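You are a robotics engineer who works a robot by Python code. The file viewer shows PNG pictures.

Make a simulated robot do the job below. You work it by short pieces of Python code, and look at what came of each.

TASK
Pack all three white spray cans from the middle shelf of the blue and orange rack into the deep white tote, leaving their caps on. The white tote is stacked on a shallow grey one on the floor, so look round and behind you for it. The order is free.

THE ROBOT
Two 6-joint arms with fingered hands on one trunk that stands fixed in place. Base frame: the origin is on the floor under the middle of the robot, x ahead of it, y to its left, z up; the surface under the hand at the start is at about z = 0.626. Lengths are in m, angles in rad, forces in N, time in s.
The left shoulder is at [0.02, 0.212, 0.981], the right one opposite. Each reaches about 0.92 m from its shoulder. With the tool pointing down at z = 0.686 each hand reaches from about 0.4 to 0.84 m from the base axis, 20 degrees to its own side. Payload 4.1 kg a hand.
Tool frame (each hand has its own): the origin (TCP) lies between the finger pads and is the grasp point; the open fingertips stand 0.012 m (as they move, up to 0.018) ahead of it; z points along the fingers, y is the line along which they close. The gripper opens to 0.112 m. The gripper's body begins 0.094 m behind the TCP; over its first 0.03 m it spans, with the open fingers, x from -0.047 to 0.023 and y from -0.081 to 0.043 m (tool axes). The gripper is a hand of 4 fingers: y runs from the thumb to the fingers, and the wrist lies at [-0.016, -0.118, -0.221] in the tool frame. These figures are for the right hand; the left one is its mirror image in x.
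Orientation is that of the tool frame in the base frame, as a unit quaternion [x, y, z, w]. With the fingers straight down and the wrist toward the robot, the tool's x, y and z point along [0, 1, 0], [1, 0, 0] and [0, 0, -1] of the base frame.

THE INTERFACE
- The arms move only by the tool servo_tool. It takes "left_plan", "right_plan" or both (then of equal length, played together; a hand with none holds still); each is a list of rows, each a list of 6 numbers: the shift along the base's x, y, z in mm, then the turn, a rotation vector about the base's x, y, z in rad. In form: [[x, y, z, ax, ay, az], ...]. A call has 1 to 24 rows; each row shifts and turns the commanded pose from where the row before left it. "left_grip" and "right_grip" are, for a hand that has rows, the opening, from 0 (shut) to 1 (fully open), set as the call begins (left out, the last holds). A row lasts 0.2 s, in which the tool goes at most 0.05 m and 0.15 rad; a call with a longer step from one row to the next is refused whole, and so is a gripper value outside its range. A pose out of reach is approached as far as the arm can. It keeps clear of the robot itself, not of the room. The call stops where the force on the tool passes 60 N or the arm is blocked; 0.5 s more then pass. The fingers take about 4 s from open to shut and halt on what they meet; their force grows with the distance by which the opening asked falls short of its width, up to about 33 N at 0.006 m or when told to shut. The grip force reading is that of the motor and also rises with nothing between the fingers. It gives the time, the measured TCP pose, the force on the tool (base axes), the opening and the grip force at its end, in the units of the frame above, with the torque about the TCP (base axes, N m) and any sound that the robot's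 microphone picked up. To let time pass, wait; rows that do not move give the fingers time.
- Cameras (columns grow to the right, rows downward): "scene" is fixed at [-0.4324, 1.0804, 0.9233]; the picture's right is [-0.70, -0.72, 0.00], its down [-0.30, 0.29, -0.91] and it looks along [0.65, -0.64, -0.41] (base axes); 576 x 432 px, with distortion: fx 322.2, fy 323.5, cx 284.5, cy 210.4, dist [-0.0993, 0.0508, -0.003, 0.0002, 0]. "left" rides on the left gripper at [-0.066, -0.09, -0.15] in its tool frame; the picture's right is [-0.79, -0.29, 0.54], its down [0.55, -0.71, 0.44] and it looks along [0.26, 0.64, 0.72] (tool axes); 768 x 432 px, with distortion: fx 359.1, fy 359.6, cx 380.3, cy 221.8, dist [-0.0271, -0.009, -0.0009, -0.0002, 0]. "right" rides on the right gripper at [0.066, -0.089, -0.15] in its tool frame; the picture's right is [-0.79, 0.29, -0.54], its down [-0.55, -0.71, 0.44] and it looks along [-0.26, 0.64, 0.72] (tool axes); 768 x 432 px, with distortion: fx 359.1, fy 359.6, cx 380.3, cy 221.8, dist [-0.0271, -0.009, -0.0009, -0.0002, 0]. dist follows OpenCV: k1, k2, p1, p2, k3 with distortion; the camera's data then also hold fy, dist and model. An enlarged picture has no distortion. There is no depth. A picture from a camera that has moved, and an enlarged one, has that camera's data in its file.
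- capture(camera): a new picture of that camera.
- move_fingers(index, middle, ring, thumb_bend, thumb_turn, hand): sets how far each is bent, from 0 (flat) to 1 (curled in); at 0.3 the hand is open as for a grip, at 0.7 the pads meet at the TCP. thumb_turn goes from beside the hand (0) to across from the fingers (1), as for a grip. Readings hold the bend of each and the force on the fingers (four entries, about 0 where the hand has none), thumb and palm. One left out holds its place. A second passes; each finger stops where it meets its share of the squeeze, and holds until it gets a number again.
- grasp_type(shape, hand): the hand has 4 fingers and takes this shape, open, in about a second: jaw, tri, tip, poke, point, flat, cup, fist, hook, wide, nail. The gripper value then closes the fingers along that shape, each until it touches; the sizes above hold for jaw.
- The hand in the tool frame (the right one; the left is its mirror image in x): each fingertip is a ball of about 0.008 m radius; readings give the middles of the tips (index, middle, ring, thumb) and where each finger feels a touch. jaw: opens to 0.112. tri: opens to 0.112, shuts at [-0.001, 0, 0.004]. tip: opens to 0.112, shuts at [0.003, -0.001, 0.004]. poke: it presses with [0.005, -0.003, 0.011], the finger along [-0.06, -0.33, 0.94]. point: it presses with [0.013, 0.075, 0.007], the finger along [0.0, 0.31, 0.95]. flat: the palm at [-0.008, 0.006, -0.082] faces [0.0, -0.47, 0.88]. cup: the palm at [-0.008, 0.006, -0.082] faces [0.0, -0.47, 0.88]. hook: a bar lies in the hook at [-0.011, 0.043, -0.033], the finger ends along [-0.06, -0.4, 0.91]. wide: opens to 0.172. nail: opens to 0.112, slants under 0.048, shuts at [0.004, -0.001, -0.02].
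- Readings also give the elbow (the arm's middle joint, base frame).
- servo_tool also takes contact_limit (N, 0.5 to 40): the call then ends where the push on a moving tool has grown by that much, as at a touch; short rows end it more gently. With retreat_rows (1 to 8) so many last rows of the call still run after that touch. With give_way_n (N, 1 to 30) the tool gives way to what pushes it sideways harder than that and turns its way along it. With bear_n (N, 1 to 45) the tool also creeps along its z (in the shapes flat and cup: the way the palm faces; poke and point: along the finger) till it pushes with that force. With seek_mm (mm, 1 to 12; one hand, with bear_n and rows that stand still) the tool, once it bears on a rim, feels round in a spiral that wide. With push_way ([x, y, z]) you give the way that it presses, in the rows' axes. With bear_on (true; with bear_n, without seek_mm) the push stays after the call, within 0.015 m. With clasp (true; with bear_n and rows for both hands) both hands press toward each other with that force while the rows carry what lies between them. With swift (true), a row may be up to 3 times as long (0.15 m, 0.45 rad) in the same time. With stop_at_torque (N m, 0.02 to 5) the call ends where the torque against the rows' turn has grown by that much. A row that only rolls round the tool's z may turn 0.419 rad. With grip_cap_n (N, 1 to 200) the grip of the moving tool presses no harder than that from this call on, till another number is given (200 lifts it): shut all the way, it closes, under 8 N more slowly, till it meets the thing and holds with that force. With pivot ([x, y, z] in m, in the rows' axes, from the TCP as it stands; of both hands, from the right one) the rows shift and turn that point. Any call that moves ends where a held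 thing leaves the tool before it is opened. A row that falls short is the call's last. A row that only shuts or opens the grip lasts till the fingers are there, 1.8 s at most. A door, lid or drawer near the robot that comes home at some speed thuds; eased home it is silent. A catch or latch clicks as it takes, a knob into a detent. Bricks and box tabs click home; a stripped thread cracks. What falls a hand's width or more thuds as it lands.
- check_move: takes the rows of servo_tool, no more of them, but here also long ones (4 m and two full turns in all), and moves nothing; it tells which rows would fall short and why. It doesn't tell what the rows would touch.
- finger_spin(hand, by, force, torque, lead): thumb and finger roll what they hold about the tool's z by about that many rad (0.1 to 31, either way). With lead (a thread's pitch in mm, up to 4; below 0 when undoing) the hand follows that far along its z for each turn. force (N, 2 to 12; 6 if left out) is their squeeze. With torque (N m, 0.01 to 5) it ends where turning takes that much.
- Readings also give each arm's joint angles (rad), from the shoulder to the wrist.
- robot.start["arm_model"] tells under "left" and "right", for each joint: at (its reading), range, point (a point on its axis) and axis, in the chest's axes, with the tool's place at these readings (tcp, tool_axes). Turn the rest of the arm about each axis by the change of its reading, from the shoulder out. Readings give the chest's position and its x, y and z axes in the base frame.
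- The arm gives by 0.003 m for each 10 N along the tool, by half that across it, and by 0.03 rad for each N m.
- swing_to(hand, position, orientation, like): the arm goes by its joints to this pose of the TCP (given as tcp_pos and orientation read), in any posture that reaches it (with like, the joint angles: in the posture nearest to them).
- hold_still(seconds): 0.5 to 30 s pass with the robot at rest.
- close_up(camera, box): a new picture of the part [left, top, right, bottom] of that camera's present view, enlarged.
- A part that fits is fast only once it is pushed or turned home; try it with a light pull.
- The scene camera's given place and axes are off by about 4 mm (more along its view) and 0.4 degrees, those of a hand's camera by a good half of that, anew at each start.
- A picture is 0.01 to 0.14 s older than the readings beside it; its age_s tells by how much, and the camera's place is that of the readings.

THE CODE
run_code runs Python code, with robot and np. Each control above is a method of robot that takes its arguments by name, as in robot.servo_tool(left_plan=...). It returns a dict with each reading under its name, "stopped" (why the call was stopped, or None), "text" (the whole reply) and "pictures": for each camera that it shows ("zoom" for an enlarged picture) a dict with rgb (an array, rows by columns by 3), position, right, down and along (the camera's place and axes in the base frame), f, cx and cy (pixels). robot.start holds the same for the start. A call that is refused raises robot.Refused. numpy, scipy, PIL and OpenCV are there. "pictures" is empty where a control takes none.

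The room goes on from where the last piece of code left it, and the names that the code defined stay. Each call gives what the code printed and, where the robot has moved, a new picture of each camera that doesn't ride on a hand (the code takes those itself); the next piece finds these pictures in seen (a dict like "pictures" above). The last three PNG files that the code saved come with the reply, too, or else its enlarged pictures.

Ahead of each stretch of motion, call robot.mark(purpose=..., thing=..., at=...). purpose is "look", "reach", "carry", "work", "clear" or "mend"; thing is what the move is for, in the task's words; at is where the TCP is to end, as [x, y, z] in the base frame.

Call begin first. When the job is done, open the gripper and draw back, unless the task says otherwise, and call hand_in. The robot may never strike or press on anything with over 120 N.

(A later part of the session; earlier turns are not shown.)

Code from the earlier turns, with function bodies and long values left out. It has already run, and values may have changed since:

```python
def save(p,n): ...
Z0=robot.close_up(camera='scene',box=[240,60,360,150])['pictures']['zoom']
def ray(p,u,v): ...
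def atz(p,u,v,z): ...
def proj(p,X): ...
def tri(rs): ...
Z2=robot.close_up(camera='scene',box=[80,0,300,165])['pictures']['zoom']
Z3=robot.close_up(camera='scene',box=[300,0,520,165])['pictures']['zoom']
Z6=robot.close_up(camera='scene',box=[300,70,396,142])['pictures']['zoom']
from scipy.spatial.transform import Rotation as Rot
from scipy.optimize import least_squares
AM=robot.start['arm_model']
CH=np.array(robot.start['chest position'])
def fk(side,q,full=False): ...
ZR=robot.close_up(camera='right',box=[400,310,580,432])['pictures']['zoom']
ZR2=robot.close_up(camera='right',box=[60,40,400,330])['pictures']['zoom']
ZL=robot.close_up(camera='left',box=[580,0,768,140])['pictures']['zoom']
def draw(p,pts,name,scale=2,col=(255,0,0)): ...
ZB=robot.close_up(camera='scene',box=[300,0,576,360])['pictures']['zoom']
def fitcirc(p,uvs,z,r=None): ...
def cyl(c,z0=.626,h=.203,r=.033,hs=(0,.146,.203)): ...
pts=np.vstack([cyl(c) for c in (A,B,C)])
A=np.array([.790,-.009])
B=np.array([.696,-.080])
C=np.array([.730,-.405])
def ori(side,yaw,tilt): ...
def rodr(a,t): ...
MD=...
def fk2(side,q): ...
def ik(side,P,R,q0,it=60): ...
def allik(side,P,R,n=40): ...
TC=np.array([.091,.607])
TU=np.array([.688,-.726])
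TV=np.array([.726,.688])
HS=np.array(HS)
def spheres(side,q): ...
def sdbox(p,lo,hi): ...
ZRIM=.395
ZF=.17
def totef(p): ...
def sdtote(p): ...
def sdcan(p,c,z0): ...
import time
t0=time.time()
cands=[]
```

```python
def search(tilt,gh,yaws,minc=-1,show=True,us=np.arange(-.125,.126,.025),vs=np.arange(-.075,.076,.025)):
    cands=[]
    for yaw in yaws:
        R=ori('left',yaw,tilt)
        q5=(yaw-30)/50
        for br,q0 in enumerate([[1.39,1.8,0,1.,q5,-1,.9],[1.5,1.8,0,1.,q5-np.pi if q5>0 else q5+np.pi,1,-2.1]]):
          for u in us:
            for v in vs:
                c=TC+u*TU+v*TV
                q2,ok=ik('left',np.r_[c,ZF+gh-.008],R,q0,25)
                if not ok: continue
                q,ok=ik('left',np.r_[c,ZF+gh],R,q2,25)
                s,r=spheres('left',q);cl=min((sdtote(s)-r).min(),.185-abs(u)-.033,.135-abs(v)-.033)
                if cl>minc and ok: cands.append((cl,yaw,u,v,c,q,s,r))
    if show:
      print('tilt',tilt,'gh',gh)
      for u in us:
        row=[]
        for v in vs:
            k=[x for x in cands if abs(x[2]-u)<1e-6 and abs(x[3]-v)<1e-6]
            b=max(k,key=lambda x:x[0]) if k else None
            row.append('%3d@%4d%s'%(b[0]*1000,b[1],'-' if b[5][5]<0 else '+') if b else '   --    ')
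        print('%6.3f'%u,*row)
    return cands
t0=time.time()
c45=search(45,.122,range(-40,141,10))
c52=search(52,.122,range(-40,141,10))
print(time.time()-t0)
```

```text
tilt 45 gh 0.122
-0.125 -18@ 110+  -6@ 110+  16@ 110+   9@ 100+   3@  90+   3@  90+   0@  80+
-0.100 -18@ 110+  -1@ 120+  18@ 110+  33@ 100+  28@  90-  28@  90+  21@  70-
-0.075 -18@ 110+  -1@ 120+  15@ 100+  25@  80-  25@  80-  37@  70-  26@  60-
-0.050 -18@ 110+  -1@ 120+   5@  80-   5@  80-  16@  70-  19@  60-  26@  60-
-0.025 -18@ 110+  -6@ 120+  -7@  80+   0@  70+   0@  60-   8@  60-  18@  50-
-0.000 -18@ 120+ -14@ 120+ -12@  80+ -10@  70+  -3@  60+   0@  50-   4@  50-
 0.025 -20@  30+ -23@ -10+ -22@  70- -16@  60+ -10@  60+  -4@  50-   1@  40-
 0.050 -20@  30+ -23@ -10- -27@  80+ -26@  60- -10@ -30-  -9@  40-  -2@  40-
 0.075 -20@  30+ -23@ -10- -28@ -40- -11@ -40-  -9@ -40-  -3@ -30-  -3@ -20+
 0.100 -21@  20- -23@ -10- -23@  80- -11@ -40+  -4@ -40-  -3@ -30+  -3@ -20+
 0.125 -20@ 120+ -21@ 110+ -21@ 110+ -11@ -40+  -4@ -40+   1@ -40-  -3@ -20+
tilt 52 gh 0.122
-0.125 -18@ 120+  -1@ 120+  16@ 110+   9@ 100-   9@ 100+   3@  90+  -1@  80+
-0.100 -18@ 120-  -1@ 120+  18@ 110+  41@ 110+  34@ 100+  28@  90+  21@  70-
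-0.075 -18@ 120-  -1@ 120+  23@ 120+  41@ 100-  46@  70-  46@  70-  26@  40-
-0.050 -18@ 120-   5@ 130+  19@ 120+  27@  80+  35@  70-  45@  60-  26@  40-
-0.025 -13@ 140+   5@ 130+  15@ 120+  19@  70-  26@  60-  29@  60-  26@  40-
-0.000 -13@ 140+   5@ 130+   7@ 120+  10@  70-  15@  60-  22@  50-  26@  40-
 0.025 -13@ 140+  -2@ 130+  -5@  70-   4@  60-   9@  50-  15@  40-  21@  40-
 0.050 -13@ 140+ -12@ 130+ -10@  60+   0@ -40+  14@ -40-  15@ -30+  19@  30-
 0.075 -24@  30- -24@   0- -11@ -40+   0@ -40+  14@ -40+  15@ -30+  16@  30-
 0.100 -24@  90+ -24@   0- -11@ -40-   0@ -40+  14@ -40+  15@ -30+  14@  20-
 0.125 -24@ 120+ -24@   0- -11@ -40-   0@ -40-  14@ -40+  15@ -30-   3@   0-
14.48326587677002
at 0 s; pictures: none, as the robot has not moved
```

```python
def best_layout(cands,top=5):
    n=len(cands);cl=np.array([c[0] for c in cands])
    keys=sorted({(round(c[2],4),round(c[3],4)) for c in cands});ki=np.array([keys.index((round(c[2],4),round(c[3],4))) for c in cands])
    pos=[TC+u*TU+v*TV for u,v in keys]
    M=np.array([[min((sdcan(c[6],p,ZF)-c[7]).min(),np.linalg.norm(c[4]-p)-.066) for p in pos] for c in cands])
    res=[]
    for a in range(len(keys)):
        ia=np.where(ki==a)[0];ia=ia[cl[ia].argmax()]
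        for b in range(len(keys)):
            ib=np.where(ki==b)[0];sb=np.minimum(cl[ib],M[ib,a]);jb=ib[sb.argmax()]
            sc=np.minimum(cl,np.minimum(M[:,a],M[:,b]));jc=sc.argmax()
            res.append((min(cl[ia],sb.max(),sc.max()),cl[ia],sb.max(),sc.max(),ia,jb,jc))
    res.sort(key=lambda r:-(r[0]+.1*sum(r[1:4])))
    for r in res[:top]:
        print(np.round(r[:4],3),[(cands[i][1],round(float(cands[i][2]),3),round(float(cands[i][3]),3),cands[i][5][[1,3,4,5]].round(2).tolist()) for i in r[4:]])
CS={}
for tilt in (60,66):
    CS[tilt]=search(tilt,.133,range(-60,141,10),minc=0)
    best_layout([c for c in CS[tilt] if c[5][5]<0]);print();best_layout([c for c in CS[tilt] if c[5][5]>0],3)
    for nm,c in (('A',A),('B',B)):
        for yaw in (-75,-60,-45,-30):
            print(nm,tilt,yaw,[q.round(2).tolist() for q in allik('left',np.r_[c,.759],ori('left',yaw,tilt),25)])
```

```text
tilt 60 gh 0.133
-0.125    --        --      24@ 120+  16@ 110+   9@ 100+   3@  90+   3@  90+
-0.100    --       6@ 130+  24@ 120+  41@ 110-  41@ 110+  28@  90-  19@  70-
-0.075    --       6@ 130+  24@ 120+  48@ 120+  53@  90-  44@  70+  26@  40-
-0.050    --       6@ 130+  30@ 130+  48@ 120+  64@  70-  52@  50-  26@  40-
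-0.025    --      10@ 140+  31@ 130+  45@ 120+  57@  60-  52@  50-  26@  40-
-0.000    --      13@ -60-  31@ -60-  39@ 120+  45@  60-  52@  50-  26@  40-
 0.025    --      13@ -60+  31@ -60+  38@ -60-  38@  50-  48@  40-  26@  40-
 0.050    --      13@ -60+  31@ -60+  48@ -60+  35@ -40-  39@  30-  26@  40-
 0.075    --      13@ -60+  31@ -60+  48@ -60+  35@ -40-  33@  20-  24@  30-
 0.100    --      13@ -60+  31@ -60-  48@ -60+  35@ -40-  28@   0-  16@  20-
 0.125    --      13@ -60+  24@ -60+  27@ -50-  27@ -50-  19@ -20-   3@   0-
[0.024 0.034 0.024 0.027] [(100, -0.1, 0.025, [1.85, 0.39, 1.86, -0.93]), (120, -0.025, -0.025, [1.83, 0.53, 2.07, -1.08]), (-30, 0.125, 0.025, [1.7, 1.48, -0.73, -1.03])]
[0.024 0.027 0.036 0.024] [(40, -0.075, 0.075, [1.73, 1.02, 0.42, -0.79]), (-40, 0.1, 0.025, [1.69, 1.38, -1.03, -0.91]), (60, -0.025, 0.0, [1.75, 1.19, 0.78, -0.98])]
[0.024 0.036 0.027 0.024] [(-40, 0.1, 0.025, [1.69, 1.38, -1.03, -0.91]), (40, -0.075, 0.075, [1.73, 1.02, 0.42, -0.79]), (60, -0.025, 0.0, [1.75, 1.19, 0.78, -0.98])]
[0.024 0.028 0.028 0.024] [(90, -0.1, 0.05, [1.84, 0.44, 1.72, -0.85]), (0, 0.1, 0.05, [1.74, 1.46, -0.17, -1.17]), (80, -0.025, 0.0, [1.76, 0.99, 1.26, -0.9])]
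[0.024 0.028 0.028 0.024] [(0, 0.1, 0.05, [1.74, 1.46, -0.17, -1.17]), (90, -0.1, 0.05, [1.84, 0.44, 1.72, -0.85]), (80, -0.025, 0.0, [1.76, 0.99, 1.26, -0.9])]

[0.027 0.028 0.031 0.027] [(90, -0.1, 0.05, [1.76, 1.03, -1.88, 0.89]), (130, -0.025, -0.025, [1.82, 0.83, -1.01, 1.02]), (-30, 0.125, 0.025, [1.73, 1.08, 2.01, 0.83])]
[0.024 0.041 0.024 0.027] [(110, -0.1, 0.025, [1.85, 0.73, -1.34, 0.95]), (120, -0.025, -0.025, [1.76, 1.08, -1.29, 0.93]), (-30, 0.125, 0.025, [1.73, 1.08, 2.01, 0.83])]
[0.025 0.027 0.025 0.027] [(50, -0.075, 0.075, [1.72, 1.19, -2.82, 0.92]), (130, -0.025, -0.025, [1.82, 0.83, -1.01, 1.02]), (-30, 0.125, 0.025, [1.73, 1.08, 2.01, 0.83])]
A 60 -75 [[-0.18, 1.32, 0.0, 1.07, -1.53, 0.14, 1.95]]
A 60 -60 [[-0.22, 1.31, 0.0, 1.14, -1.81, 0.36, 2.45], [-0.17, 1.38, 0.0, 0.64, 2.34, -0.45, -1.81]]
A 60 -45 [[-0.3, 1.36, 0.0, 1.08, -1.66, 0.6, 2.54], [-0.26, 1.44, 0.0, 0.52, 2.12, -0.68, -1.41]]
A 60 -30 [[-0.38, 1.49, 0.0, 0.84, -1.41, 0.85, 2.51]]
B 60 -75 [[-0.23, 1.18, 0.0, 1.47, -2.5, 0.3, 2.99], [-0.27, 1.21, 0.0, 1.09, 2.05, -0.23, -1.57]]
B 60 -60 [[-0.33, 1.2, 0.0, 1.53, -2.18, 0.54, 2.97], [-0.38, 1.24, 0.0, 1.07, 1.77, -0.47, -1.04]]
B 60 -45 [[-0.44, 1.25, 0.0, 1.48, -1.87, 0.73, 2.97], [-0.45, 1.3, 0.0, 0.98, 1.8, -0.72, -0.86]]
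B 60 -30 [[-0.53, 1.34, 0.0, 1.31, -1.57, 0.92, 2.94], [-0.5, 1.39, 0.0, 0.79, 1.9, -0.97, -0.78]]
tilt 66 gh 0.133
-0.125    --        --      24@ 120+  16@ 110+   9@ 100+   3@  90+    --    
-0.100    --       6@ 130+  24@ 120+  41@ 110-  34@ 100-  28@ 100+  17@  70-
-0.075    --       6@ 130-  24@ 120+  49@ 120+  53@ 100-  43@  70+  26@  40-
-0.050    --      15@ -60-  31@ 130+  49@ 120+  68@  70+  52@  40-  26@  40-
-0.025    --      15@ -60+  36@ -60-  49@ 120+  71@  60-  52@  40-  26@  40-
-0.000    --      15@ -60+  36@ -60-  49@ -60+  59@  50+  52@  40-  26@  40-
 0.025    --      15@ -60+  36@ -60+  49@ -60+  49@  40-  52@  40-  26@  40-
 0.050    --      15@ -60+  36@ -60+  49@ -60+  41@  40-  49@  30-  26@  40-
 0.075    --      15@ -60+  36@ -60+  49@ -60-  38@ -30-  41@  20-  24@  30-
 0.100    --      15@ -60+  36@ -60+  49@ -60-  38@ -30-  28@   0-  16@  20-
 0.125    --      15@ -60+  24@ -60-  27@ -50-  27@ -50-  18@ -20-   3@   0-
[0.027 0.027 0.036 0.028] [(-50, 0.125, 0.0, [1.65, 1.5, -0.97, -0.88]), (-60, 0.025, -0.025, [1.68, 1.18, -1.63, -0.8]), (90, -0.1, 0.05, [1.82, 0.41, 1.86, -0.85])]
[0.027 0.027 0.032 0.028] [(-50, 0.125, 0.025, [1.65, 1.44, -0.98, -0.85]), (-60, 0.025, -0.025, [1.68, 1.18, -1.63, -0.8]), (90, -0.1, 0.05, [1.82, 0.41, 1.86, -0.85])]
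[0.027 0.029 0.031 0.027] [(90, -0.1, 0.05, [1.82, 0.41, 1.86, -0.85]), (130, -0.025, -0.025, [1.87, 0.34, 2.32, -1.18]), (-50, 0.125, 0.0, [1.65, 1.5, -0.97, -0.88])]
[0.027 0.029 0.027 0.031] [(90, -0.1, 0.05, [1.82, 0.41, 1.86, -0.85]), (-50, 0.125, 0.0, [1.65, 1.5, -0.97, -0.88]), (130, -0.025, -0.025, [1.87, 0.34, 2.32, -1.18])]
[0.027 0.027 0.029 0.031] [(-50, 0.125, 0.0, [1.65, 1.5, -0.97, -0.88]), (90, -0.1, 0.05, [1.82, 0.41, 1.86, -0.85]), (130, -0.025, -0.025, [1.87, 0.34, 2.32, -1.18])]

[0.027 0.027 0.035 0.029] [(-50, 0.125, 0.0, [1.69, 1.04, 1.69, 0.75]), (-60, 0.025, -0.025, [1.75, 0.63, 1.14, 0.9]), (100, -0.1, 0.05, [1.81, 0.78, -1.4, 0.88])]
[0.027 0.027 0.032 0.029] [(-50, 0.125, 0.025, [1.69, 0.98, 1.66, 0.72]), (-60, 0.025, -0.025, [1.75, 0.63, 1.14, 0.9]), (100, -0.1, 0.05, [1.81, 0.78, -1.4, 0.88])]
[0.027 0.029 0.031 0.027] [(100, -0.1, 0.05, [1.81, 0.78, -1.4, 0.88]), (130, -0.025, -0.025, [1.78, 0.87, -0.94, 0.96]), (-50, 0.125, 0.0, [1.69, 1.04, 1.69, 0.75])]
A 66 -75 [[-0.25, 1.36, 0.0, 0.94, -1.09, 0.3, 1.5], [-0.12, 1.44, 0.0, 0.51, 2.76, -0.51, -2.49]]
A 66 -60 [[-0.28, 1.36, 0.0, 1.01, -1.45, 0.47, 2.06], [-0.2, 1.45, 0.0, 0.47, 2.4, -0.63, -1.94]]
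A 66 -45 [[-0.35, 1.43, 0.0, 0.88, -1.36, 0.7, 2.19], [-0.26, 1.57, 0.0, 0.2, 2.28, -0.89, -1.68]]
A 66 -30 []
B 66 -75 [[-0.3, 1.19, 0.0, 1.46, -2.14, 0.35, 2.63], [-0.3, 1.23, 0.0, 1.03, 2.14, -0.35, -1.71]]
B 66 -60 [[-0.39, 1.22, 0.0, 1.47, -1.9, 0.57, 2.69], [-0.38, 1.26, 0.0, 0.98, 1.94, -0.57, -1.28]]
B 66 -45 [[-0.48, 1.28, 0.0, 1.37, -1.63, 0.76, 2.71], [-0.45, 1.33, 0.0, 0.86, 1.95, -0.81, -1.09]]
B 66 -30 [[-0.56, 1.38, 0.0, 1.16, -1.37, 0.97, 2.68], [-0.49, 1.45, 0.0, 0.62, 2.02, -1.08, -1.0]]
at 0 s; pictures: none, as the robot has not moved
```

```python
from scipy.spatial.transform import Slerp
TH=64;GH=.133;ZS=.626
RO=np.array([.652,.008]);RN=np.array([.715,-.699]);RT=np.array([.699,.715])
def rackf(p): return np.c_[(p[:,:2]-RO)@RN,(p[:,:2]-RO)@RT,p[:,2]]
print(rackf(np.array([[.7135,-.6393,0],[.4663,-.3814,0],[.9859,.2594,0],[1.1188,.5339,0],[1.2,.53,0]])))
o,d=ray(Z3,448,60); print('right post',o+d*((RO-o[:2])@RN)/(d[:2]@RN))
def envcl(s,r,cans):
    k=rackf(s);out={}
    out['shelf']=(sdbox(k,[-.01,-.76,.55],[.5,.76,ZS])-r).min()
    out['top']=(sdbox(k,[-.01,-.76,1.27],[.5,.76,1.5])-r).min()
    out['binR']=(sdbox(k,[.03,-.73,.6],[.5,-.39,.84])-r).min()
    out['binL']=(sdbox(k,[.03,.39,.6],[.5,.73,.84])-r).min()
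    out['postR']=(sdbox(k,[-.02,-.80,0],[.06,-.70,2])-r).min()
    out['tote']=(sdtote(s)-r).min()
    for n,(c,z) in cans.items(): out[n]=(sdcan(s,c,z)-r).min()
    return out
def mkpath(wps,blend=.05,vmax=.044,acc=.012,v0=.006,v1=.004):
    P=np.array([w[0] for w in wps],float);Rs=Rot.from_matrix([w[1] for w in wps])
    L=np.linalg.norm(np.diff(P,axis=0),axis=1);S=np.r_[0,np.cumsum(L)]
    bl=np.broadcast_to(blend,(max(len(P)-2,0),))
    s=np.linspace(0,S[-1],600);X=np.stack([np.interp(s,S,P[:,i]) for i in range(3)],1)
    for i in range(1,len(P)-1):
        b0=min(bl[i-1],L[i-1]*(.5 if i>1 else .9));b1=min(bl[i-1],L[i]*(.5 if i<len(P)-2 else .9))
        m=(s>S[i]-b0)&(s<S[i]+b1);t=((s[m]-S[i]+b0)/(b0+b1))[:,None]
        a=P[i]+(P[i-1]-P[i])*b0/L[i-1];c=P[i]+(P[i+1]-P[i])*b1/L[i]
        X[m]=(1-t)**2*a+2*t*(1-t)*P[i]+t*t*c
    sl=Slerp(S,Rs);RR=sl(np.clip(s,0,S[-1]))
    dl=np.maximum(np.linalg.norm(np.diff(X,axis=0),axis=1),(RR[1:]*RR[:-1].inv()).magnitude()*.36);U=np.r_[0,np.cumsum(dl)]
    for n in range(1,200):
        k=np.arange(n);v=np.minimum(vmax,np.minimum(v0+acc*k,v1+acc*(n-1-k)))
        if v.sum()>=U[-1]: break
    u=np.r_[0,np.cumsum(v)]*U[-1]/v.sum();si=np.clip(np.interp(u,U,s),0,S[-1])
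    return np.stack([np.interp(si,s,X[:,i]) for i in range(3)],1),sl(si)
def rows(path):
    X,R=path;return np.c_[np.diff(X,axis=0)*1000,(R[1:]*R[:-1].inv()).as_rotvec()].round(5).tolist()
def sim(side,path,q,cans,held=False,verbose=False):
    X,R=path;Q=[];mn={}
    for p,r in zip(X,R.as_matrix()):
        q,ok=ik(side,p,r,q)
        if not ok: print('  IK fail',p,q)
        Q.append(q);s,rr=spheres(side,q)
        for k,v in envcl(s,rr,cans).items(): mn[k]=min(mn.get(k,9),v)
        if held:
            a=np.linspace(0,2*np.pi,16,endpoint=False);s=np.vstack([p+np.c_[.033*np.cos(a),.033*np.sin(a),0*a+dz] for dz in (-GH,-GH+.1,-GH+.2)])
            for k,v in envcl(s,0,cans).items(): mn['held-'+k]=min(mn.get('held-'+k,9),v)
        if verbose: print(p,q.round(2))
    Q=np.array(Q);print(' rows',len(X)-1,'maxstep',np.abs(np.diff(Q,axis=0)).max(0).round(2),'min|q6|',np.abs(Q[:,5]).min().round(2),'end',q.round(2));print('  ',{k:int(v*1000) for k,v in mn.items() if v<.08})
    return q
ST=dict(robot.start)
def pose(side): return np.array(ST[side+'_tcp_pos']),Rot.from_quat(ST[side+'_orientation']).as_matrix()
def Q(side): return np.array(ST[side+'_joint angles'])
D=np.array([.612,-.180])
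cs={'A':(A,ZS),'B':(B,ZS),'C':(C,ZS)}
for yc,yd in ((90,100),(80,100),(70,90)):
    print(yc,yd)
    Rc=ori('right',yc,TH);Rd=ori('right',yd,TH);g=np.r_[C,ZS+GH];gd=np.r_[D,ZS+GH]
    q=sim('right',mkpath([pose('right'),(g-Rc[:,2]*.13,Rc),(g,Rc)]),Q('right'),cs)
    q=sim('right',mkpath([(g,Rc),(g+[0,0,.03],Rc),(gd+[0,0,.03],Rd),(gd,Rd)]),q,{k:cs[k] for k in 'AB'},True)
    q=sim('right',mkpath([(gd,Rd),(gd-Rd[:,2]*.12,Rd),(np.array([.70,-.40,.89]),Rd)]),q,{'A':cs['A'],'B':cs['B'],'D':(D,ZS)})
qpark=q
for nm,c,yaw,u in (('A',A,-55,.122),('B',B,-55,.040),('D',D,-60,-.042)):
    print(nm)
    R=ori('left',yaw,TH);g=np.r_[c,ZS+GH];q,ok=ik('left',g,R,[-.3,1.3,0,.8,2,-.6,-1.4]);print(q,ok)
    s,r=spheres('left',q);s2,r2=spheres('right',qpark);print('arm gap',(np.linalg.norm(s[:,None]-s2[None],axis=2)-r[:,None]-r2[None]).min())
    Rt=ori('left',-55,TH);t=np.r_[TC+u*TU,ZF+GH]
    out=g+np.r_[-RN*.2,.035]
    q=sim('left',mkpath([(g,R),(g+[0,0,.035],R),(out,R),(np.r_[t[:2],.64],Rt),(t,Rt)],blend=[.03,.1,.08]),q,{k:v for k,v in {'B':(B,ZS),'D':(D,ZS)}.items() if k>nm},True,nm=='A')
```

```text
[ 0.7251 -0.4437  0.8695] [ 0.3738  1.0658  0.      0.4349  0.3141  1.0718 -0.4001]
  IK fail [ 0.73   -0.4403  0.8314] [ 0.3876  1.1203  0.      0.4349  0.3352  1.0266 -0.431 ]
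  IK fail [ 0.73   -0.4243  0.7985] [ 0.3828  1.1714  0.      0.4349  0.3492  0.978  -0.4501]
  IK fail [ 0.73   -0.413   0.7755] [ 0.378   1.4191  0.      0.0349  0.3137  1.2045 -0.3647]
  IK fail [ 0.73   -0.4066  0.7623] [ 0.3762  1.3154  0.      0.2069  0.3364  1.0563 -0.4173]
  IK fail [ 0.73  -0.405  0.759] [ 0.3771  1.2027  0.      0.5063  0.3762  0.8798 -0.4925]
 rows 14 maxstep [0.09 0.25 0.   0.46 0.36 0.28 0.37] min|q6| 0.35 end [ 0.38  1.2   0.    0.51  0.38  0.88 -0.49]
   {'top': -21, 'binR': 15, 'C': -16}
  IK fail [ 0.73  -0.405  0.759] [ 0.3755  1.4551  0.      0.0349  0.317   1.1863 -0.3695]
  IK fail [ 0.7299 -0.4049  0.7645] [ 0.373   1.3041  0.      0.233   0.3368  1.0411 -0.4185]
  IK fail [ 0.7266 -0.3985  0.7787] [ 0.3597  1.3208  0.      0.176   0.3317  1.0772 -0.397 ]
 rows 11 maxstep [0.05 0.18 0.   0.39 0.07 0.2  0.09] min|q6| 0.34 end [ 0.12  0.88  0.    1.47  0.8   0.34 -0.94]
   {'shelf': 61, 'top': 19, 'binR': 7, 'B': 41, 'held-shelf': 0, 'held-B': 64}
  IK fail [ 0.6984 -0.3966  0.8895] [ 0.3314  1.1581  0.      0.164   0.3464  1.3404 -0.4495]
  IK fail [ 0.7  -0.4   0.89] [ 0.3354  1.0402  0.      0.4349  0.3596  1.1964 -0.5058]
 rows 11 maxstep [0.05 0.18 0.   0.43 0.1  0.24 0.11] min|q6| 0.34 end [ 0.34  1.04  0.    0.43  0.36  1.2  -0.51]
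   {'top': -9, 'binR': 76, 'B': 41, 'D': 2}
80 100
 rows 14 maxstep [0.08 0.17 0.   0.35 0.32 0.19 0.31] min|q6| 0.33 end [ 0.36  1.17  0.    0.61  0.33  0.7  -0.34]
   {'top': -25, 'binR': 25, 'C': 2}
 rows 11 maxstep [0.04 0.07 0.   0.18 0.07 0.08 0.09] min|q6| 0.34 end [ 0.12  0.88  0.    1.47  0.8   0.34 -0.94]
   {'top': 17, 'binR': 25, 'B': 41, 'held-shelf': 0, 'held-B': 64}
  IK fail [ 0.6984 -0.3966  0.8895] [ 0.3314  1.1581  0.      0.164   0.3464  1.3404 -0.4495]
  IK fail [ 0.7  -0.4   0.89] [ 0.3354  1.0402  0.      0.4349  0.3596  1.1964 -0.5058]
 rows 11 maxstep [0.05 0.18 0.   0.43 0.1  0.24 0.11] min|q6| 0.34 end [ 0.34  1.04  0.    0.43  0.36  1.2  -0.51]
   {'top': -9, 'binR': 76, 'B': 41, 'D': 2}
70 90
 rows 13 maxstep [0.08 0.09 0.   0.21 0.33 0.11 0.3 ] min|q6| 0.29 end [ 0.32  1.07  0.    0.89  0.23  0.42 -0.13]
   {'top': -27, 'binR': 27, 'C': 2}
 rows 11 maxstep [0.04 0.05 0.   0.14 0.13 0.07 0.16] min|q6| 0.18 end [ 0.11  0.85  0.    1.56  0.99  0.18 -1.01]
   {'top': 5, 'binR': 27, 'B': 48, 'held-shelf': 0, 'held-B': 64}
 rows 11 maxstep [0.05 0.08 0.   0.21 0.16 0.14 0.17] min|q6| 0.18 end [ 0.32  0.99  0.    0.56  0.32  1.02 -0.37]
   {'top': -25, 'binR': 76, 'B': 48, 'D': 2}
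A
[-0.2147  1.4373  0.      0.4967  2.2984 -0.6332 -1.7534] True
arm gap 0.29661917918135927
[ 0.79  -0.009  0.759] [-0.21  1.44  0.    0.5   2.3  -0.63 -1.75]
[ 0.79   -0.009   0.7649] [-0.22  1.43  0.    0.5   2.3  -0.64 -1.76]
[ 0.7872 -0.0062  0.7818] [-0.22  1.38  0.    0.55  2.3  -0.64 -1.75]
[0.7692 0.0113 0.794 ] [-0.22  1.26  0.    0.77  2.19 -0.58 -1.62]
[0.7399 0.0399 0.794 ] [-0.2   1.13  0.    1.02  2.01 -0.5  -1.43]
[0.7092 0.0699 0.7939] [-0.18  1.03  0.    1.23  1.82 -0.45 -1.23]
[0.6781 0.0995 0.7921] [-0.16  0.95  0.    1.4   1.62 -0.42 -1.01]
[0.6465 0.1283 0.788 ] [-0.15  0.88  0.    1.57  1.38 -0.42 -0.76]
[0.6147 0.1564 0.7815] [-0.13  0.82  0.    1.74  1.12 -0.44 -0.5 ]
[0.5826 0.1836 0.7729] [-0.1   0.78  0.    1.91  0.88 -0.5  -0.25]
[0.5504 0.2101 0.7625] [-0.05  0.74  0.    2.07  0.67 -0.58 -0.06]
[0.5182 0.2365 0.752 ] [ 0.01  0.72  0.    2.21  0.5  -0.67  0.08]
[0.486  0.263  0.7415] [ 0.09  0.71  0.    2.34  0.35 -0.77  0.17]
[0.4539 0.2894 0.731 ] [ 0.19  0.7   0.    2.44  0.22 -0.86  0.21]
[0.4217 0.3158 0.7205] [ 0.31  0.7   0.    2.53  0.09 -0.95  0.22]
  IK fail [0.3895 0.3423 0.71  ] [ 0.4543  0.6966  0.      2.5656 -0.0402 -1.0096  0.2043]
[0.3895 0.3423 0.71  ] [ 0.45  0.7   0.    2.57 -0.04 -1.01  0.2 ]
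  IK fail [0.3573 0.3687 0.6995] [ 0.6146  0.6908  0.      2.5656 -0.1794 -1.0439  0.1678]
[0.3573 0.3687 0.6995] [ 0.61  0.69  0.    2.57 -0.18 -1.04  0.17]
  IK fail [0.3251 0.3951 0.689 ] [ 0.7861  0.6848  0.      2.5656 -0.3272 -1.0469  0.1272]
[0.3251 0.3951 0.689 ] [ 0.79  0.68  0.    2.57 -0.33 -1.05  0.13]
  IK fail [0.2929 0.4215 0.6785] [ 0.96    0.6828  0.      2.5656 -0.4818 -1.0237  0.0959]
[0.2929 0.4215 0.6785] [ 0.96  0.68  0.    2.57 -0.48 -1.02  0.1 ]
  IK fail [0.2607 0.448  0.668 ] [ 1.1275  0.6863  0.      2.5656 -0.6409 -0.9834  0.0849]
[0.2607 0.448  0.668 ] [ 1.13  0.69  0.    2.57 -0.64 -0.98  0.08]
[0.2286 0.4744 0.6573] [ 1.28  0.69  0.    2.56 -0.8  -0.94  0.1 ]
[0.1994 0.4984 0.6375] [ 1.41  0.74  0.    2.48 -0.95 -0.9   0.13]
[0.1804 0.5139 0.6028] [ 1.48  0.83  0.    2.38 -1.02 -0.9   0.13]
[0.1749 0.5184 0.5607] [ 1.5   0.95  0.    2.29 -1.02 -0.9   0.1 ]
[0.1749 0.5184 0.5178] [ 1.5   1.07  0.    2.18 -1.01 -0.91  0.09]
[0.1749 0.5184 0.4748] [ 1.51  1.18  0.    2.07 -1.02 -0.91  0.09]
[0.1749 0.5184 0.4319] [ 1.51  1.3   0.    1.94 -1.03 -0.9   0.1 ]
[0.1749 0.5184 0.3889] [ 1.52  1.41  0.    1.79 -1.06 -0.89  0.14]
[0.1749 0.5184 0.3499] [ 1.52  1.52  0.    1.64 -1.1  -0.87  0.19]
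[0.1749 0.5184 0.3225] [ 1.53  1.6   0.    1.53 -1.13 -0.85  0.23]
[0.1749 0.5184 0.3069] [ 1.53  1.64  0.    1.45 -1.16 -0.84  0.27]
[0.1749 0.5184 0.303 ] [ 1.53  1.66  0.    1.43 -1.16 -0.84  0.27]
 rows 31 maxstep [0.17 0.12 0.   0.25 0.26 0.1  0.26] min|q6| 0.42 end [ 1.53  1.66  0.    1.43 -1.16 -0.84  0.27]
   {'tote': 31, 'B': 16, 'held-shelf': 0, 'held-tote': 29, 'held-B': 51}
B
[-0.4056  1.27    0.      0.9869  1.8829 -0.6166 -1.1284] True
arm gap 0.23633172464267346
  IK fail [0.414  0.2256 0.7447] [-0.035   0.7464  0.      2.5656  0.3821 -1.0588  0.3199]
  IK fail [0.3866 0.2582 0.735 ] [ 0.1106  0.733   0.      2.5656  0.2462 -1.1506  0.309 ]
  IK fail [0.3593 0.2908 0.7253] [ 0.2883  0.7032  0.      2.5656  0.0978 -1.2062  0.2567]
  IK fail [0.3319 0.3234 0.7156] [ 0.4922  0.6656  0.      2.5656 -0.067  -1.2136  0.1814]
  IK fail [0.3046 0.3561 0.7059] [ 0.7079  0.6356  0.      2.5656 -0.2435 -1.1761  0.1088]
  IK fail [0.2772 0.3887 0.6963] [ 0.9176  0.6233  0.      2.5656 -0.4233 -1.1112  0.06  ]
  IK fail [0.2499 0.4213 0.6866] [ 1.1077  0.6265  0.      2.5656 -0.6006 -1.0364  0.0457]
  IK fail [0.2225 0.4539 0.6769] [ 1.2727  0.6373  0.      2.5656 -0.7754 -0.9636  0.0691]
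  IK fail [0.1952 0.4866 0.6672] [ 1.4134  0.6499  0.      2.5656 -0.952  -0.9     0.1306]
 rows 32 maxstep [0.22 0.12 0.   0.2  0.18 0.11 0.2 ] min|q6| 0.58 end [ 1.68  1.69  0.    1.18 -1.52 -0.81  0.57]
   {'tote': 45, 'D': 35, 'held-shelf': 0, 'held-D': 64}
D
[-0.6125  1.2791  0.      1.112   1.81   -0.6656 -0.9176] True
arm gap 0.17433522390686967
  IK fail [0.3817 0.1052 0.761 ] [-0.5119  0.8743  0.      2.5656  0.6859 -1.0996  0.5112]
  IK fail [0.36   0.1414 0.7527] [-0.4145  0.8846  0.      2.5656  0.577  -1.2493  0.5752]
  IK fail [0.3383 0.1775 0.7445] [-0.2719  0.8688  0.      2.5656  0.4622 -1.4016  0.5738]
  IK fail [0.3165 0.2137 0.7363] [-0.0702  0.8053  0.      2.5656  0.3192 -1.5247  0.488 ]
  IK fail [0.2948 0.2499 0.7281] [ 0.1949  0.6525  0.      2.5656  0.129  -1.5312  0.3146]
  IK fail [0.2731 0.2861 0.7199] [ 0.5006  0.4732  0.      2.5656 -0.0976 -1.39    0.1363]
  IK fail [0.2514 0.3223 0.7116] [ 0.7977  0.4513  0.      2.5656 -0.3274 -1.2606  0.0189]
  IK fail [0.2296 0.3584 0.7034] [ 1.0481  0.5003  0.      2.5656 -0.5325 -1.1535 -0.0418]
  IK fail [0.2079 0.3946 0.6952] [ 1.2449  0.5488  0.      2.5656 -0.7123 -1.0561 -0.0478]
  IK fail [0.1862 0.4308 0.687 ] [ 1.3978  0.5856  0.      2.5656 -0.8787 -0.972  -0.0063]
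  IK fail [0.1645 0.467  0.6787] [ 1.5188  0.6114  0.      2.5656 -1.043  -0.9045  0.0762]
  IK fail [0.0621 0.6375 0.303 ] [ 1.8157  1.9235  0.      0.4555 -2.026  -0.9756  1.1791]
 rows 35 maxstep [0.31 0.18 0.   0.29 0.23 0.15 0.19] min|q6| 0.66 end [ 1.82  1.92  0.    0.46 -2.03 -0.98  1.18]
   {'tote': 26, 'held-shelf': 0}
at 0 s; pictures: none, as the robot has not moved
```

```python
o,d=ray(Z3,448,60); pp=o+d*((RO-o[:2])@RN)/(d[:2]@RN);print('right post',pp,rackf(pp[None]))
print(rackf(np.array([[.7135,-.6393,0],[.4663,-.3814,0],[.9859,.2594,0],[1.1188,.5339,0]])))
print('start',{k:round(float(v),3) for k,v in envcl(*spheres('right',Q('right')),cs).items()})
def hv(y): return np.array([np.cos(np.radians(y)),np.sin(np.radians(y)),0])
for yc,yd,yp in ((0,20,20),(15,30,20),(25,40,25)):
    print(yc,yd)
    Rc=ori('right',yc,TH);Rd=ori('right',yd,TH);g=np.r_[C,ZS+GH];gd=np.r_[D,ZS+GH]
    q=sim('right',mkpath([pose('right'),(g-hv(yc)*.085+[0,0,.04],Rc)]),Q('right'),cs)
    q=sim('right',mkpath([(g-hv(yc)*.085+[0,0,.04],Rc),(g,Rc)]),q,cs)
    q=sim('right',mkpath([(g,Rc),(g+[0,0,.03],Rc),(gd+[0,0,.03],Rd),(gd,Rd)]),q,{k:cs[k] for k in 'AB'},True)
    q=sim('right',mkpath([(gd,Rd),(gd-hv(yd)*.1+[0,0,.04],Rd),(np.array([.58,-.36,.84]),ori('right',yp,TH)),(np.array([.66,-.47,.88]),ori('right',yp,TH))]),q,{'A':cs['A'],'B':cs['B'],'D':(D,ZS)})
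    R=ori('left',-60,TH);ql,ok=ik('left',gd,R,[-.3,1.3,0,.8,2,-.6,-1.4])
    s,r=spheres('left',ql);s2,r2=spheres('right',q);print('arm gap',(np.linalg.norm(s[:,None]-s2[None],axis=2)-r[:,None]-r2[None]).min())
```

```text
right post [ 0.1022 -0.5544  1.1013] [[ 0.     -0.7864  1.1013]]
[[ 0.4964 -0.4198  0.    ]
 [ 0.1394 -0.4082  0.    ]
 [ 0.063   0.4131  0.    ]
 [-0.0338  0.7023  0.    ]]
start {'shelf': 0.292, 'top': 0.004, 'binR': 0.209, 'binL': 0.49, 'postR': 0.154, 'tote': 0.876, 'A': 0.176, 'B': 0.103, 'C': 0.184}
0 20
  IK fail [ 0.6445 -0.3978  0.8034] [ 0.1541  0.7927  0.      1.8371 -1.835   0.8645  3.002 ]
  IK fail [ 0.6449 -0.4036  0.7999] [ 0.1579  0.8043  0.      1.8208 -1.8135  0.8728  3.002 ]
  IK fail [ 0.645 -0.405  0.799] [ 0.1589  0.8073  0.      1.8165 -1.808   0.8748  3.002 ]
 rows 18 maxstep [0.05 0.03 0.   0.04 0.2  0.05 0.27] min|q6| 0.38 end [ 0.16  0.81  0.    1.82 -1.81  0.87  3.  ]
   {'top': -28, 'binR': -1, 'C': 15}
  IK fail [ 0.645 -0.405  0.799] [ 0.1589  0.8073  0.      1.8165 -1.808   0.8748  3.002 ]
  IK fail [ 0.65   -0.405   0.7966] [ 0.158   0.8216  0.      1.7935 -1.8     0.8732  3.002 ]
  IK fail [ 0.665  -0.405   0.7896] [ 0.1551  0.8653  0.      1.7218 -1.7743  0.8687  3.002 ]
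 rows 6 maxstep [0.01 0.08 0.   0.13 0.05 0.01 0.08] min|q6| 0.86 end [ 0.14  1.08  0.    1.35 -1.62  0.86  2.79]
   {'top': 13, 'binR': -1, 'C': 2}
  IK fail [ 0.6786 -0.307   0.789 ] [ 0.0193  0.9004  0.      1.7618 -1.8016  0.8741  3.002 ]
  IK fail [ 0.66   -0.2716  0.789 ] [-0.025   0.8759  0.      1.8675 -1.8586  0.887   3.002 ]
  IK fail [ 0.6414 -0.2361  0.789 ] [-0.0743  0.8594  0.      1.9583 -1.9034  0.9024  3.002 ]
  IK fail [ 0.6246 -0.204   0.7871] [-0.1229  0.8553  0.      2.0277 -1.9342  0.9192  3.002 ]
  IK fail [ 0.6142 -0.1842  0.7761] [-0.1391  0.8732  0.      2.0672 -1.9876  0.9294  3.002 ]
  IK fail [ 0.612  -0.18    0.7626] [-0.1345  0.9028  0.      2.0682 -2.0129  0.9414  3.002 ]
  IK fail [ 0.612 -0.18   0.759] [-0.1307  0.9105  0.      2.0667 -2.0209  0.9435  3.002 ]
 rows 11 maxstep [0.05 0.06 0.   0.14 0.08 0.02 0.1 ] min|q6| 0.86 end [-0.13  0.91  0.    2.07 -2.02  0.94  3.  ]
   {'top': 10, 'binR': 57, 'held-shelf': 0, 'held-B': 64}
  IK fail [ 0.612 -0.18   0.759] [-0.1307  0.9105  0.      2.0667 -2.0209  0.9435  3.002 ]
  IK fail [ 0.6069 -0.1819  0.7612] [-0.1287  0.8975  0.      2.089  -2.029   0.9473  3.002 ]
  IK fail [ 0.5915 -0.1874  0.7677] [-0.1228  0.8588  0.      2.1543 -2.052   0.9586  3.002 ]
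  IK fail [ 0.566  -0.1968  0.7786] [-0.1124  0.795   0.      2.2587 -2.0873  0.977   3.002 ]
  IK fail [ 0.5356 -0.2174  0.7953] [-0.077   0.7006  0.      2.3806 -2.1392  0.989   3.002 ]
  IK fail [ 0.5359 -0.2561  0.8108] [ 0.0122  0.6255  0.      2.3883 -2.1928  0.9443  3.002 ]
  IK fail [ 0.5521 -0.2944  0.8215] [ 0.0969  0.589   0.      2.3242 -2.22    0.8725  3.002 ]
  IK fail [ 0.5688 -0.3325  0.8324] [ 0.1714  0.5638  0.      2.2451 -2.2277  0.7927  3.002 ]
  IK fail [ 0.5884 -0.369   0.8438] [ 0.2295  0.555   0.      2.1443 -2.2019  0.7092  3.002 ]
 rows 13 maxstep [0.09 0.09 0.   0.12 0.1  0.08 0.15] min|q6| 0.51 end [ 0.32  0.63  0.    1.73 -1.86  0.51  2.59]
   {'top': -37, 'binR': 5, 'postR': 66, 'D': 0}
arm gap 0.12511721296609574
15 30
 rows 16 maxstep [0.06 0.03 0.   0.04 0.22 0.04 0.27] min|q6| 0.36 end [ 0.3   0.75  0.    1.85 -2.12  0.67  3.  ]
   {'top': -33, 'binR': -12, 'C': 3}
 rows 6 maxstep [0.02 0.07 0.   0.11 0.07 0.   0.06] min|q6| 0.65 end [ 0.23  1.    0.    1.47 -1.89  0.65  2.79]
   {'top': 10, 'binR': -12, 'C': 2}
  IK fail [ 0.6786 -0.307   0.789 ] [ 0.106   0.8479  0.      1.8287 -2.0565  0.7302  3.002 ]
  IK fail [ 0.66   -0.2716  0.789 ] [ 0.0604  0.8288  0.      1.9235 -2.1067  0.7637  3.002 ]
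  IK fail [ 0.6414 -0.2361  0.789 ] [ 0.0091  0.8169  0.      2.0067 -2.1415  0.7979  3.002 ]
  IK fail [ 0.6246 -0.204   0.7871] [-0.0418  0.8163  0.      2.0717 -2.1628  0.8309  3.002 ]
  IK fail [ 0.6142 -0.1842  0.7761] [-0.0605  0.8384  0.      2.105  -2.2067  0.8545  3.002 ]
  IK fail [ 0.612  -0.18    0.7626] [-0.0557  0.8692  0.      2.1054 -2.233   0.8726  3.002 ]
  IK fail [ 0.612 -0.18   0.759] [-0.0519  0.8773  0.      2.1034 -2.2412  0.8759  3.002 ]
 rows 11 maxstep [0.05 0.05 0.   0.12 0.08 0.03 0.1 ] min|q6| 0.65 end [-0.05  0.88  0.    2.1  -2.24  0.88  3.  ]
   {'top': 1, 'binR': 57, 'held-shelf': 0, 'held-B': 64}
  IK fail [ 0.612 -0.18   0.759] [-0.0519  0.8773  0.      2.1034 -2.2412  0.8759  3.002 ]
  IK fail [ 0.6074 -0.1826  0.7611] [-0.0472  0.8647  0.      2.1228 -2.2506  0.8796  3.002 ]
  IK fail [ 0.5938 -0.1905  0.7674] [-0.0326  0.8271  0.      2.1795 -2.2781  0.8902  3.002 ]
  IK fail [ 0.571  -0.2037  0.7779] [-0.0066  0.7646  0.      2.27   -2.3223  0.9065  3.002 ]
  IK fail [ 0.5437 -0.2271  0.7937] [ 0.0461  0.6742  0.      2.3727 -2.3844  0.9114  3.002 ]
  IK fail [ 0.5405 -0.2642  0.8096] [ 0.1067  0.6041  0.      2.3799 -2.3776  0.8747  3.002 ]
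  IK fail [ 0.5553 -0.3012  0.8215] [ 0.156   0.5747  0.      2.3133 -2.3315  0.8171  3.002 ]
  IK fail [ 0.5714 -0.3377  0.8331] [ 0.1968  0.5584  0.      2.2327 -2.2667  0.7628  3.002 ]
  IK fail [ 0.5906 -0.3726  0.8448] [ 0.2346  0.5555  0.      2.1328 -2.1975  0.701   3.002 ]
 rows 13 maxstep [0.06 0.09 0.   0.12 0.1  0.08 0.14] min|q6| 0.51 end [ 0.32  0.63  0.    1.73 -1.86  0.51  2.59]
   {'top': -37, 'binR': 5, 'postR': 66, 'D': 0}
arm gap 0.12511592097170243
25 40
 rows 15 maxstep [0.07 0.03 0.   0.04 0.22 0.03 0.27] min|q6| 0.33 end [ 0.4   0.74  0.    1.8  -2.32  0.5   2.96]
   {'top': -34, 'binR': -12, 'postR': 71, 'C': -1}
 rows 6 maxstep [0.03 0.07 0.   0.09 0.07 0.   0.06] min|q6| 0.5 end [ 0.29  0.97  0.    1.5  -2.06  0.51  2.77]
   {'top': 14, 'binR': -12, 'postR': 71, 'C': 2}
  IK fail [ 0.66   -0.2716  0.789 ] [ 0.1358  0.8007  0.      1.9306 -2.3155  0.6455  3.002 ]
  IK fail [ 0.6414 -0.2361  0.789 ] [ 0.0873  0.7887  0.      2.0131 -2.3543  0.6882  3.002 ]
  IK fail [ 0.6246 -0.204   0.7871] [ 0.0389  0.788   0.      2.079  -2.3782  0.7301  3.002 ]
  IK fail [ 0.6142 -0.1842  0.7761] [ 0.0213  0.8111  0.      2.1105 -2.4234  0.761   3.002 ]
  IK fail [ 0.612  -0.18    0.7626] [ 0.0259  0.8426  0.      2.1106 -2.4497  0.7845  3.002 ]
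  IK fail [ 0.612 -0.18   0.759] [ 0.0296  0.851   0.      2.1083 -2.4577  0.7888  3.002 ]
 rows 11 maxstep [0.05 0.05 0.   0.11 0.09 0.04 0.1 ] min|q6| 0.51 end [ 0.03  0.85  0.    2.11 -2.46  0.79  3.  ]
   {'top': -2, 'binR': 48, 'held-shelf': 0, 'held-B': 64}
  IK fail [ 0.612 -0.18   0.759] [ 0.0296  0.851   0.      2.1083 -2.4577  0.7888  3.002 ]
  IK fail [ 0.6081 -0.1833  0.761 ] [ 0.0365  0.8389  0.      2.1242 -2.4678  0.791   3.002 ]
  IK fail [ 0.5964 -0.1931  0.7671] [ 0.0577  0.8029  0.      2.1705 -2.4977  0.7969  3.002 ]
  IK fail [ 0.5769 -0.2094  0.7773] [ 0.0956  0.7426  0.      2.2435 -2.5471  0.8037  3.002 ]
  IK fail [ 0.5534 -0.2354  0.7922] [ 0.16    0.6571  0.      2.3229 -2.6159  0.7931  3.002 ]
  IK fail [ 0.5477 -0.2712  0.8082] [ 0.2112  0.5885  0.      2.3361 -2.5947  0.7613  3.002 ]
  IK fail [ 0.5596 -0.3072  0.8213] [ 0.2373  0.5587  0.      2.2839 -2.5035  0.7201  3.002 ]
  IK fail [ 0.5744 -0.3423  0.8338] [ 0.2551  0.5447  0.      2.213  -2.3908  0.6839  3.002 ]
  IK fail [ 0.5929 -0.3759  0.8458] [ 0.2824  0.5431  0.      2.1176 -2.3022  0.6254  3.002 ]
 rows 13 maxstep [0.06 0.09 0.   0.12 0.11 0.08 0.14] min|q6| 0.42 end [ 0.35  0.62  0.    1.73 -1.92  0.42  2.56]
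   {'top': -38, 'binR': 8, 'postR': 57, 'D': 0}
arm gap 0.13898114037560066
at 0 s; pictures: none, as the robot has not moved
```

```python
from scipy.optimize import minimize
def place_eval(x,th=None,verbose=False,fixed=[]):
    th=th or TH;prev=list(fixed);sc=[]
    for u,v,yaw in np.reshape(x,(-1,3)):
        yaw*=500;c=TC+u*TU+v*TV;R=ori('left',yaw,th);P=np.r_[c,ZF+GH]
        q,ok=ik('left',P,R,[1.5,1.7,0,1.3,(yaw-20)/55,-.9,.6],20)
        if not ok: return -1
        q2,ok2=ik('left',P-[0,0,.012],R,q,15)
        s,r=spheres('left',q)
        a=min((sdtote(s)-r).min(),.185-abs(u)-.033,.135-abs(v)-.033)
        b=min([(sdcan(s,p,ZF)-r).min() for p in prev]+[1]);g=min([np.linalg.norm(c-p)-.066 for p in prev]+[1])
        sc+=[a,b+.005,g+.012,1 if ok2 else -.01];prev.append(c)
        if verbose: print('  ',np.round([u,v],3),round(yaw),c,'tote %.3f hand-can %.3f gap %.3f'%(a,b,g),q.round(2),ok2)
    return min(sc)
def opt(x0,fixed=[],n=400):
    rng=np.random.default_rng(1);x=np.array(x0,float).reshape(-1,3);x[:,2]/=500;x=x.ravel();f=place_eval(x,fixed=fixed)
    for k in range(n):
        y=x+rng.normal(size=len(x))*.006*(rng.random(len(x))<.4);g=place_eval(y,fixed=fixed)
        if g>=f: x,f=y,g
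    print(f);place_eval(x,verbose=True,fixed=fixed);return x
t0=time.time()
opt([.122,0.01,-50,.045,-.015,-55,-.03,-.03,-60])
opt([.122,0.0,-50,.045,.03,-35,-.08,.045,80])
opt([.11,0.04,-20,-.08,.05,60,0.01,.05,45])
opt([-.09,0.05,70,-.01,.05,45,0.075,.05,20])
print(time.time()-t0)
```

```text
0.0282119005346073
   [0.124 0.02 ] -52 [0.1908 0.531 ] tote 0.028 hand-can 1.000 gap 1.000 [ 1.49  1.66  0.    1.41 -1.11 -0.84  0.31] True
   [0.043 0.   ] -52 [0.121  0.5757] tote 0.042 hand-can 0.027 gap 0.017 [ 1.67  1.68  0.    1.23 -1.43 -0.81  0.53] True
   [-0.039 -0.014] -52 [0.0534 0.6257] tote 0.029 hand-can 0.032 gap 0.018 [ 1.82  1.8   0.    0.79 -1.84 -0.89  0.94] True
0.031890845284952146
   [ 0.12  -0.009] -50 [0.1669 0.5134] tote 0.032 hand-can 1.000 gap 1.000 [ 1.54  1.66  0.    1.49 -1.05 -0.89  0.23] True
   [0.041 0.025] -45 [0.1378 0.5946] tote 0.034 hand-can 0.034 gap 0.020 [ 1.62  1.68  0.    1.24 -1.24 -0.82  0.52] True
   [-0.085 -0.01 ] 75 [0.0248 0.6619] tote 0.033 hand-can 0.028 gap 0.066 [ 1.32  1.71  0.    0.98  1.15 -0.79  0.49] True
0.034796345512964975
   [0.108 0.033] -18 [0.1891 0.5515] tote 0.035 hand-can 1.000 gap 1.000 [ 1.37  1.7   0.    1.51 -0.44 -1.09  0.35] True
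   [-0.071  0.067] 62 [0.0905 0.7042] tote 0.035 hand-can 0.046 gap 0.116 [ 1.27  1.73  0.    0.84  1.1  -0.72  0.31] True
   [-0.017 -0.008] 60 [0.0734 0.614 ] tote 0.036 hand-can 0.030 gap 0.026 [ 1.22  1.73  0.    1.21  0.84 -0.94  0.71] True
0.029782057945822372
   [-0.078  0.072] 66 [0.0892 0.7131] tote 0.030 hand-can 1.000 gap 1.000 [ 1.27  1.74  0.    0.74  1.27 -0.71  0.19] True
   [-0.049 -0.011] 57 [0.0495 0.6354] tote 0.030 hand-can 0.044 gap 0.021 [ 1.3   1.72  0.    1.2   0.73 -0.92  0.69] True
   [0.106 0.042] -11 [0.1943 0.5594] tote 0.032 hand-can 0.040 gap 0.097 [ 1.32  1.71  0.    1.5  -0.29 -1.11  0.4 ] True
8.200413227081299
at 0 s; pictures: none, as the robot has not moved
```

```python
yc,yd=70,95
Rc=ori('right',yc,TH);Rd=ori('right',yd,TH);g=np.r_[C,ZS+GH];gd=np.r_[D,ZS+GH]
pre=g-hv(yc)*.035+[0,0,.12]
p1=mkpath([pose('right'),(pre,Rc)])
q=sim('right',p1,Q('right'),cs)
p2=mkpath([(pre,Rc),(g,Rc)])
q=sim('right',p2,q,cs)
p3=mkpath([(g,Rc),(g+[0,0,.03],Rc),(gd+[0,0,.03],Rd),(gd,Rd)])
q=sim('right',p3,q,{k:cs[k] for k in 'AB'},True)
park=np.array([.63,-.37,.86])
q=sim('right',mkpath([(gd,Rd),(gd-hv(yd)*.08+[0,0,.045],Rd),(park,ori('right',85,TH))]),q,{'A':cs['A'],'B':cs['B'],'D':(D,ZS)})
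R=ori('left',-52,TH);ql,ok=ik('left',gd,R,[-.3,1.3,0,.8,2,-.6,-1.4])
s,r=spheres('left',ql);s2,r2=spheres('right',q);print('arm gap',(np.linalg.norm(s[:,None]-s2[None],axis=2)-r[:,None]-r2[None]).min())
print(robot.check_move(right_plan=rows(p1)+rows(p2))['text'])
```

```text
rows 11 maxstep [0.07 0.06 0.   0.16 0.28 0.09 0.25] min|q6| 0.29 end [ 0.31  0.91  0.    0.82  0.14  0.65 -0.03]
   {'top': -26, 'C': 31}
 rows 7 maxstep [0.   0.05 0.   0.03 0.03 0.06 0.03] min|q6| 0.42 end [ 0.32  1.07  0.    0.89  0.23  0.42 -0.13]
   {'top': 58, 'binR': 27, 'C': 2}
 rows 11 maxstep [0.04 0.05 0.   0.13 0.09 0.05 0.12] min|q6| 0.26 end [ 0.11  0.86  0.    1.52  0.88  0.26 -0.96]
   {'top': 10, 'binR': 27, 'B': 44, 'held-shelf': 0, 'held-B': 64}
 rows 9 maxstep [0.04 0.04 0.   0.05 0.09 0.08 0.08] min|q6| 0.26 end [ 0.32  0.7   0.    1.29  0.45  0.55 -0.52]
   {'top': -2, 'binR': 60, 'B': 44, 'D': 2}
arm gap 0.11250595199563287
every row is in reach
right fingertips at the last pose, as now bent (base frame): [[0.793, -0.415, 0.76], [0.787, -0.434, 0.75], [0.779, -0.455, 0.744], [0.67, -0.382, 0.757]]
at 0 s; pictures: scene
```

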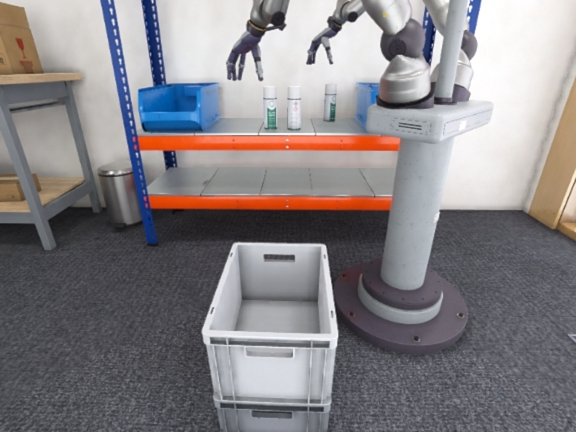

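```python
def rep(r,side):
    ST.update({k:v for k,v in r.items() if k.startswith(('left_','right_'))})
    print('t',r['time'],'stopped:',r['stopped'],{k[len(side)+1:]:r[k] for k in r if k.startswith(side+'_') and k[len(side)+1:] not in('shape','elbow')})
    return r
def run(side,path,grip=None,**kw):
    rw=rows(path) if isinstance(path,tuple) else path
    assert len(rw)<=24,len(rw)
    a={side+'_plan':rw}
    if grip is not None: a[side+'_grip']=grip
    return rep(robot.servo_tool(**a,**kw),side)
robot.mark(purpose='reach',thing='the far white spray can',at=g.tolist())
r=run('right',p1)
R1=robot.capture(camera='right')['pictures']['right']
draw(R1,cyl(C,r=.031,hs=(0,.148,.202)),'R1.png',1.5)
Zs=robot.close_up(camera='scene',box=[270,30,400,140])['pictures']['zoom'];save(Zs,'Zs.png')
```

```text
t 2.6 stopped: None {'tcp_pos': [0.7198, -0.4379, 0.8776], 'orientation': [0.799, 0.558, 0.184, -0.13], 'wrist_force': [-0.1, 0.6, 0.2], 'wrist_torque': [0.0, -0.01, -0.01], 'opening': 0.1116, 'grip_force': 0.1, 'bend': [0.3, 0.3, 0.3, 0.3, 0.97], 'finger forces': [0.0, 0.0, 0.0, 0.1, 0.0, 0.0], 'fingertips': [[0.0118, 0.063, 0.0039], [-0.0106, 0.0638, 0.0032], [-0.034, 0.064, 0.0001], [0.0008, -0.0646, 0.002]], 'joint angles': [0.312, 0.906, 0.0, 0.827, 0.141, 0.644, -0.026]}
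at 3 s; pictures: scene, R1.png, Zs.png
```

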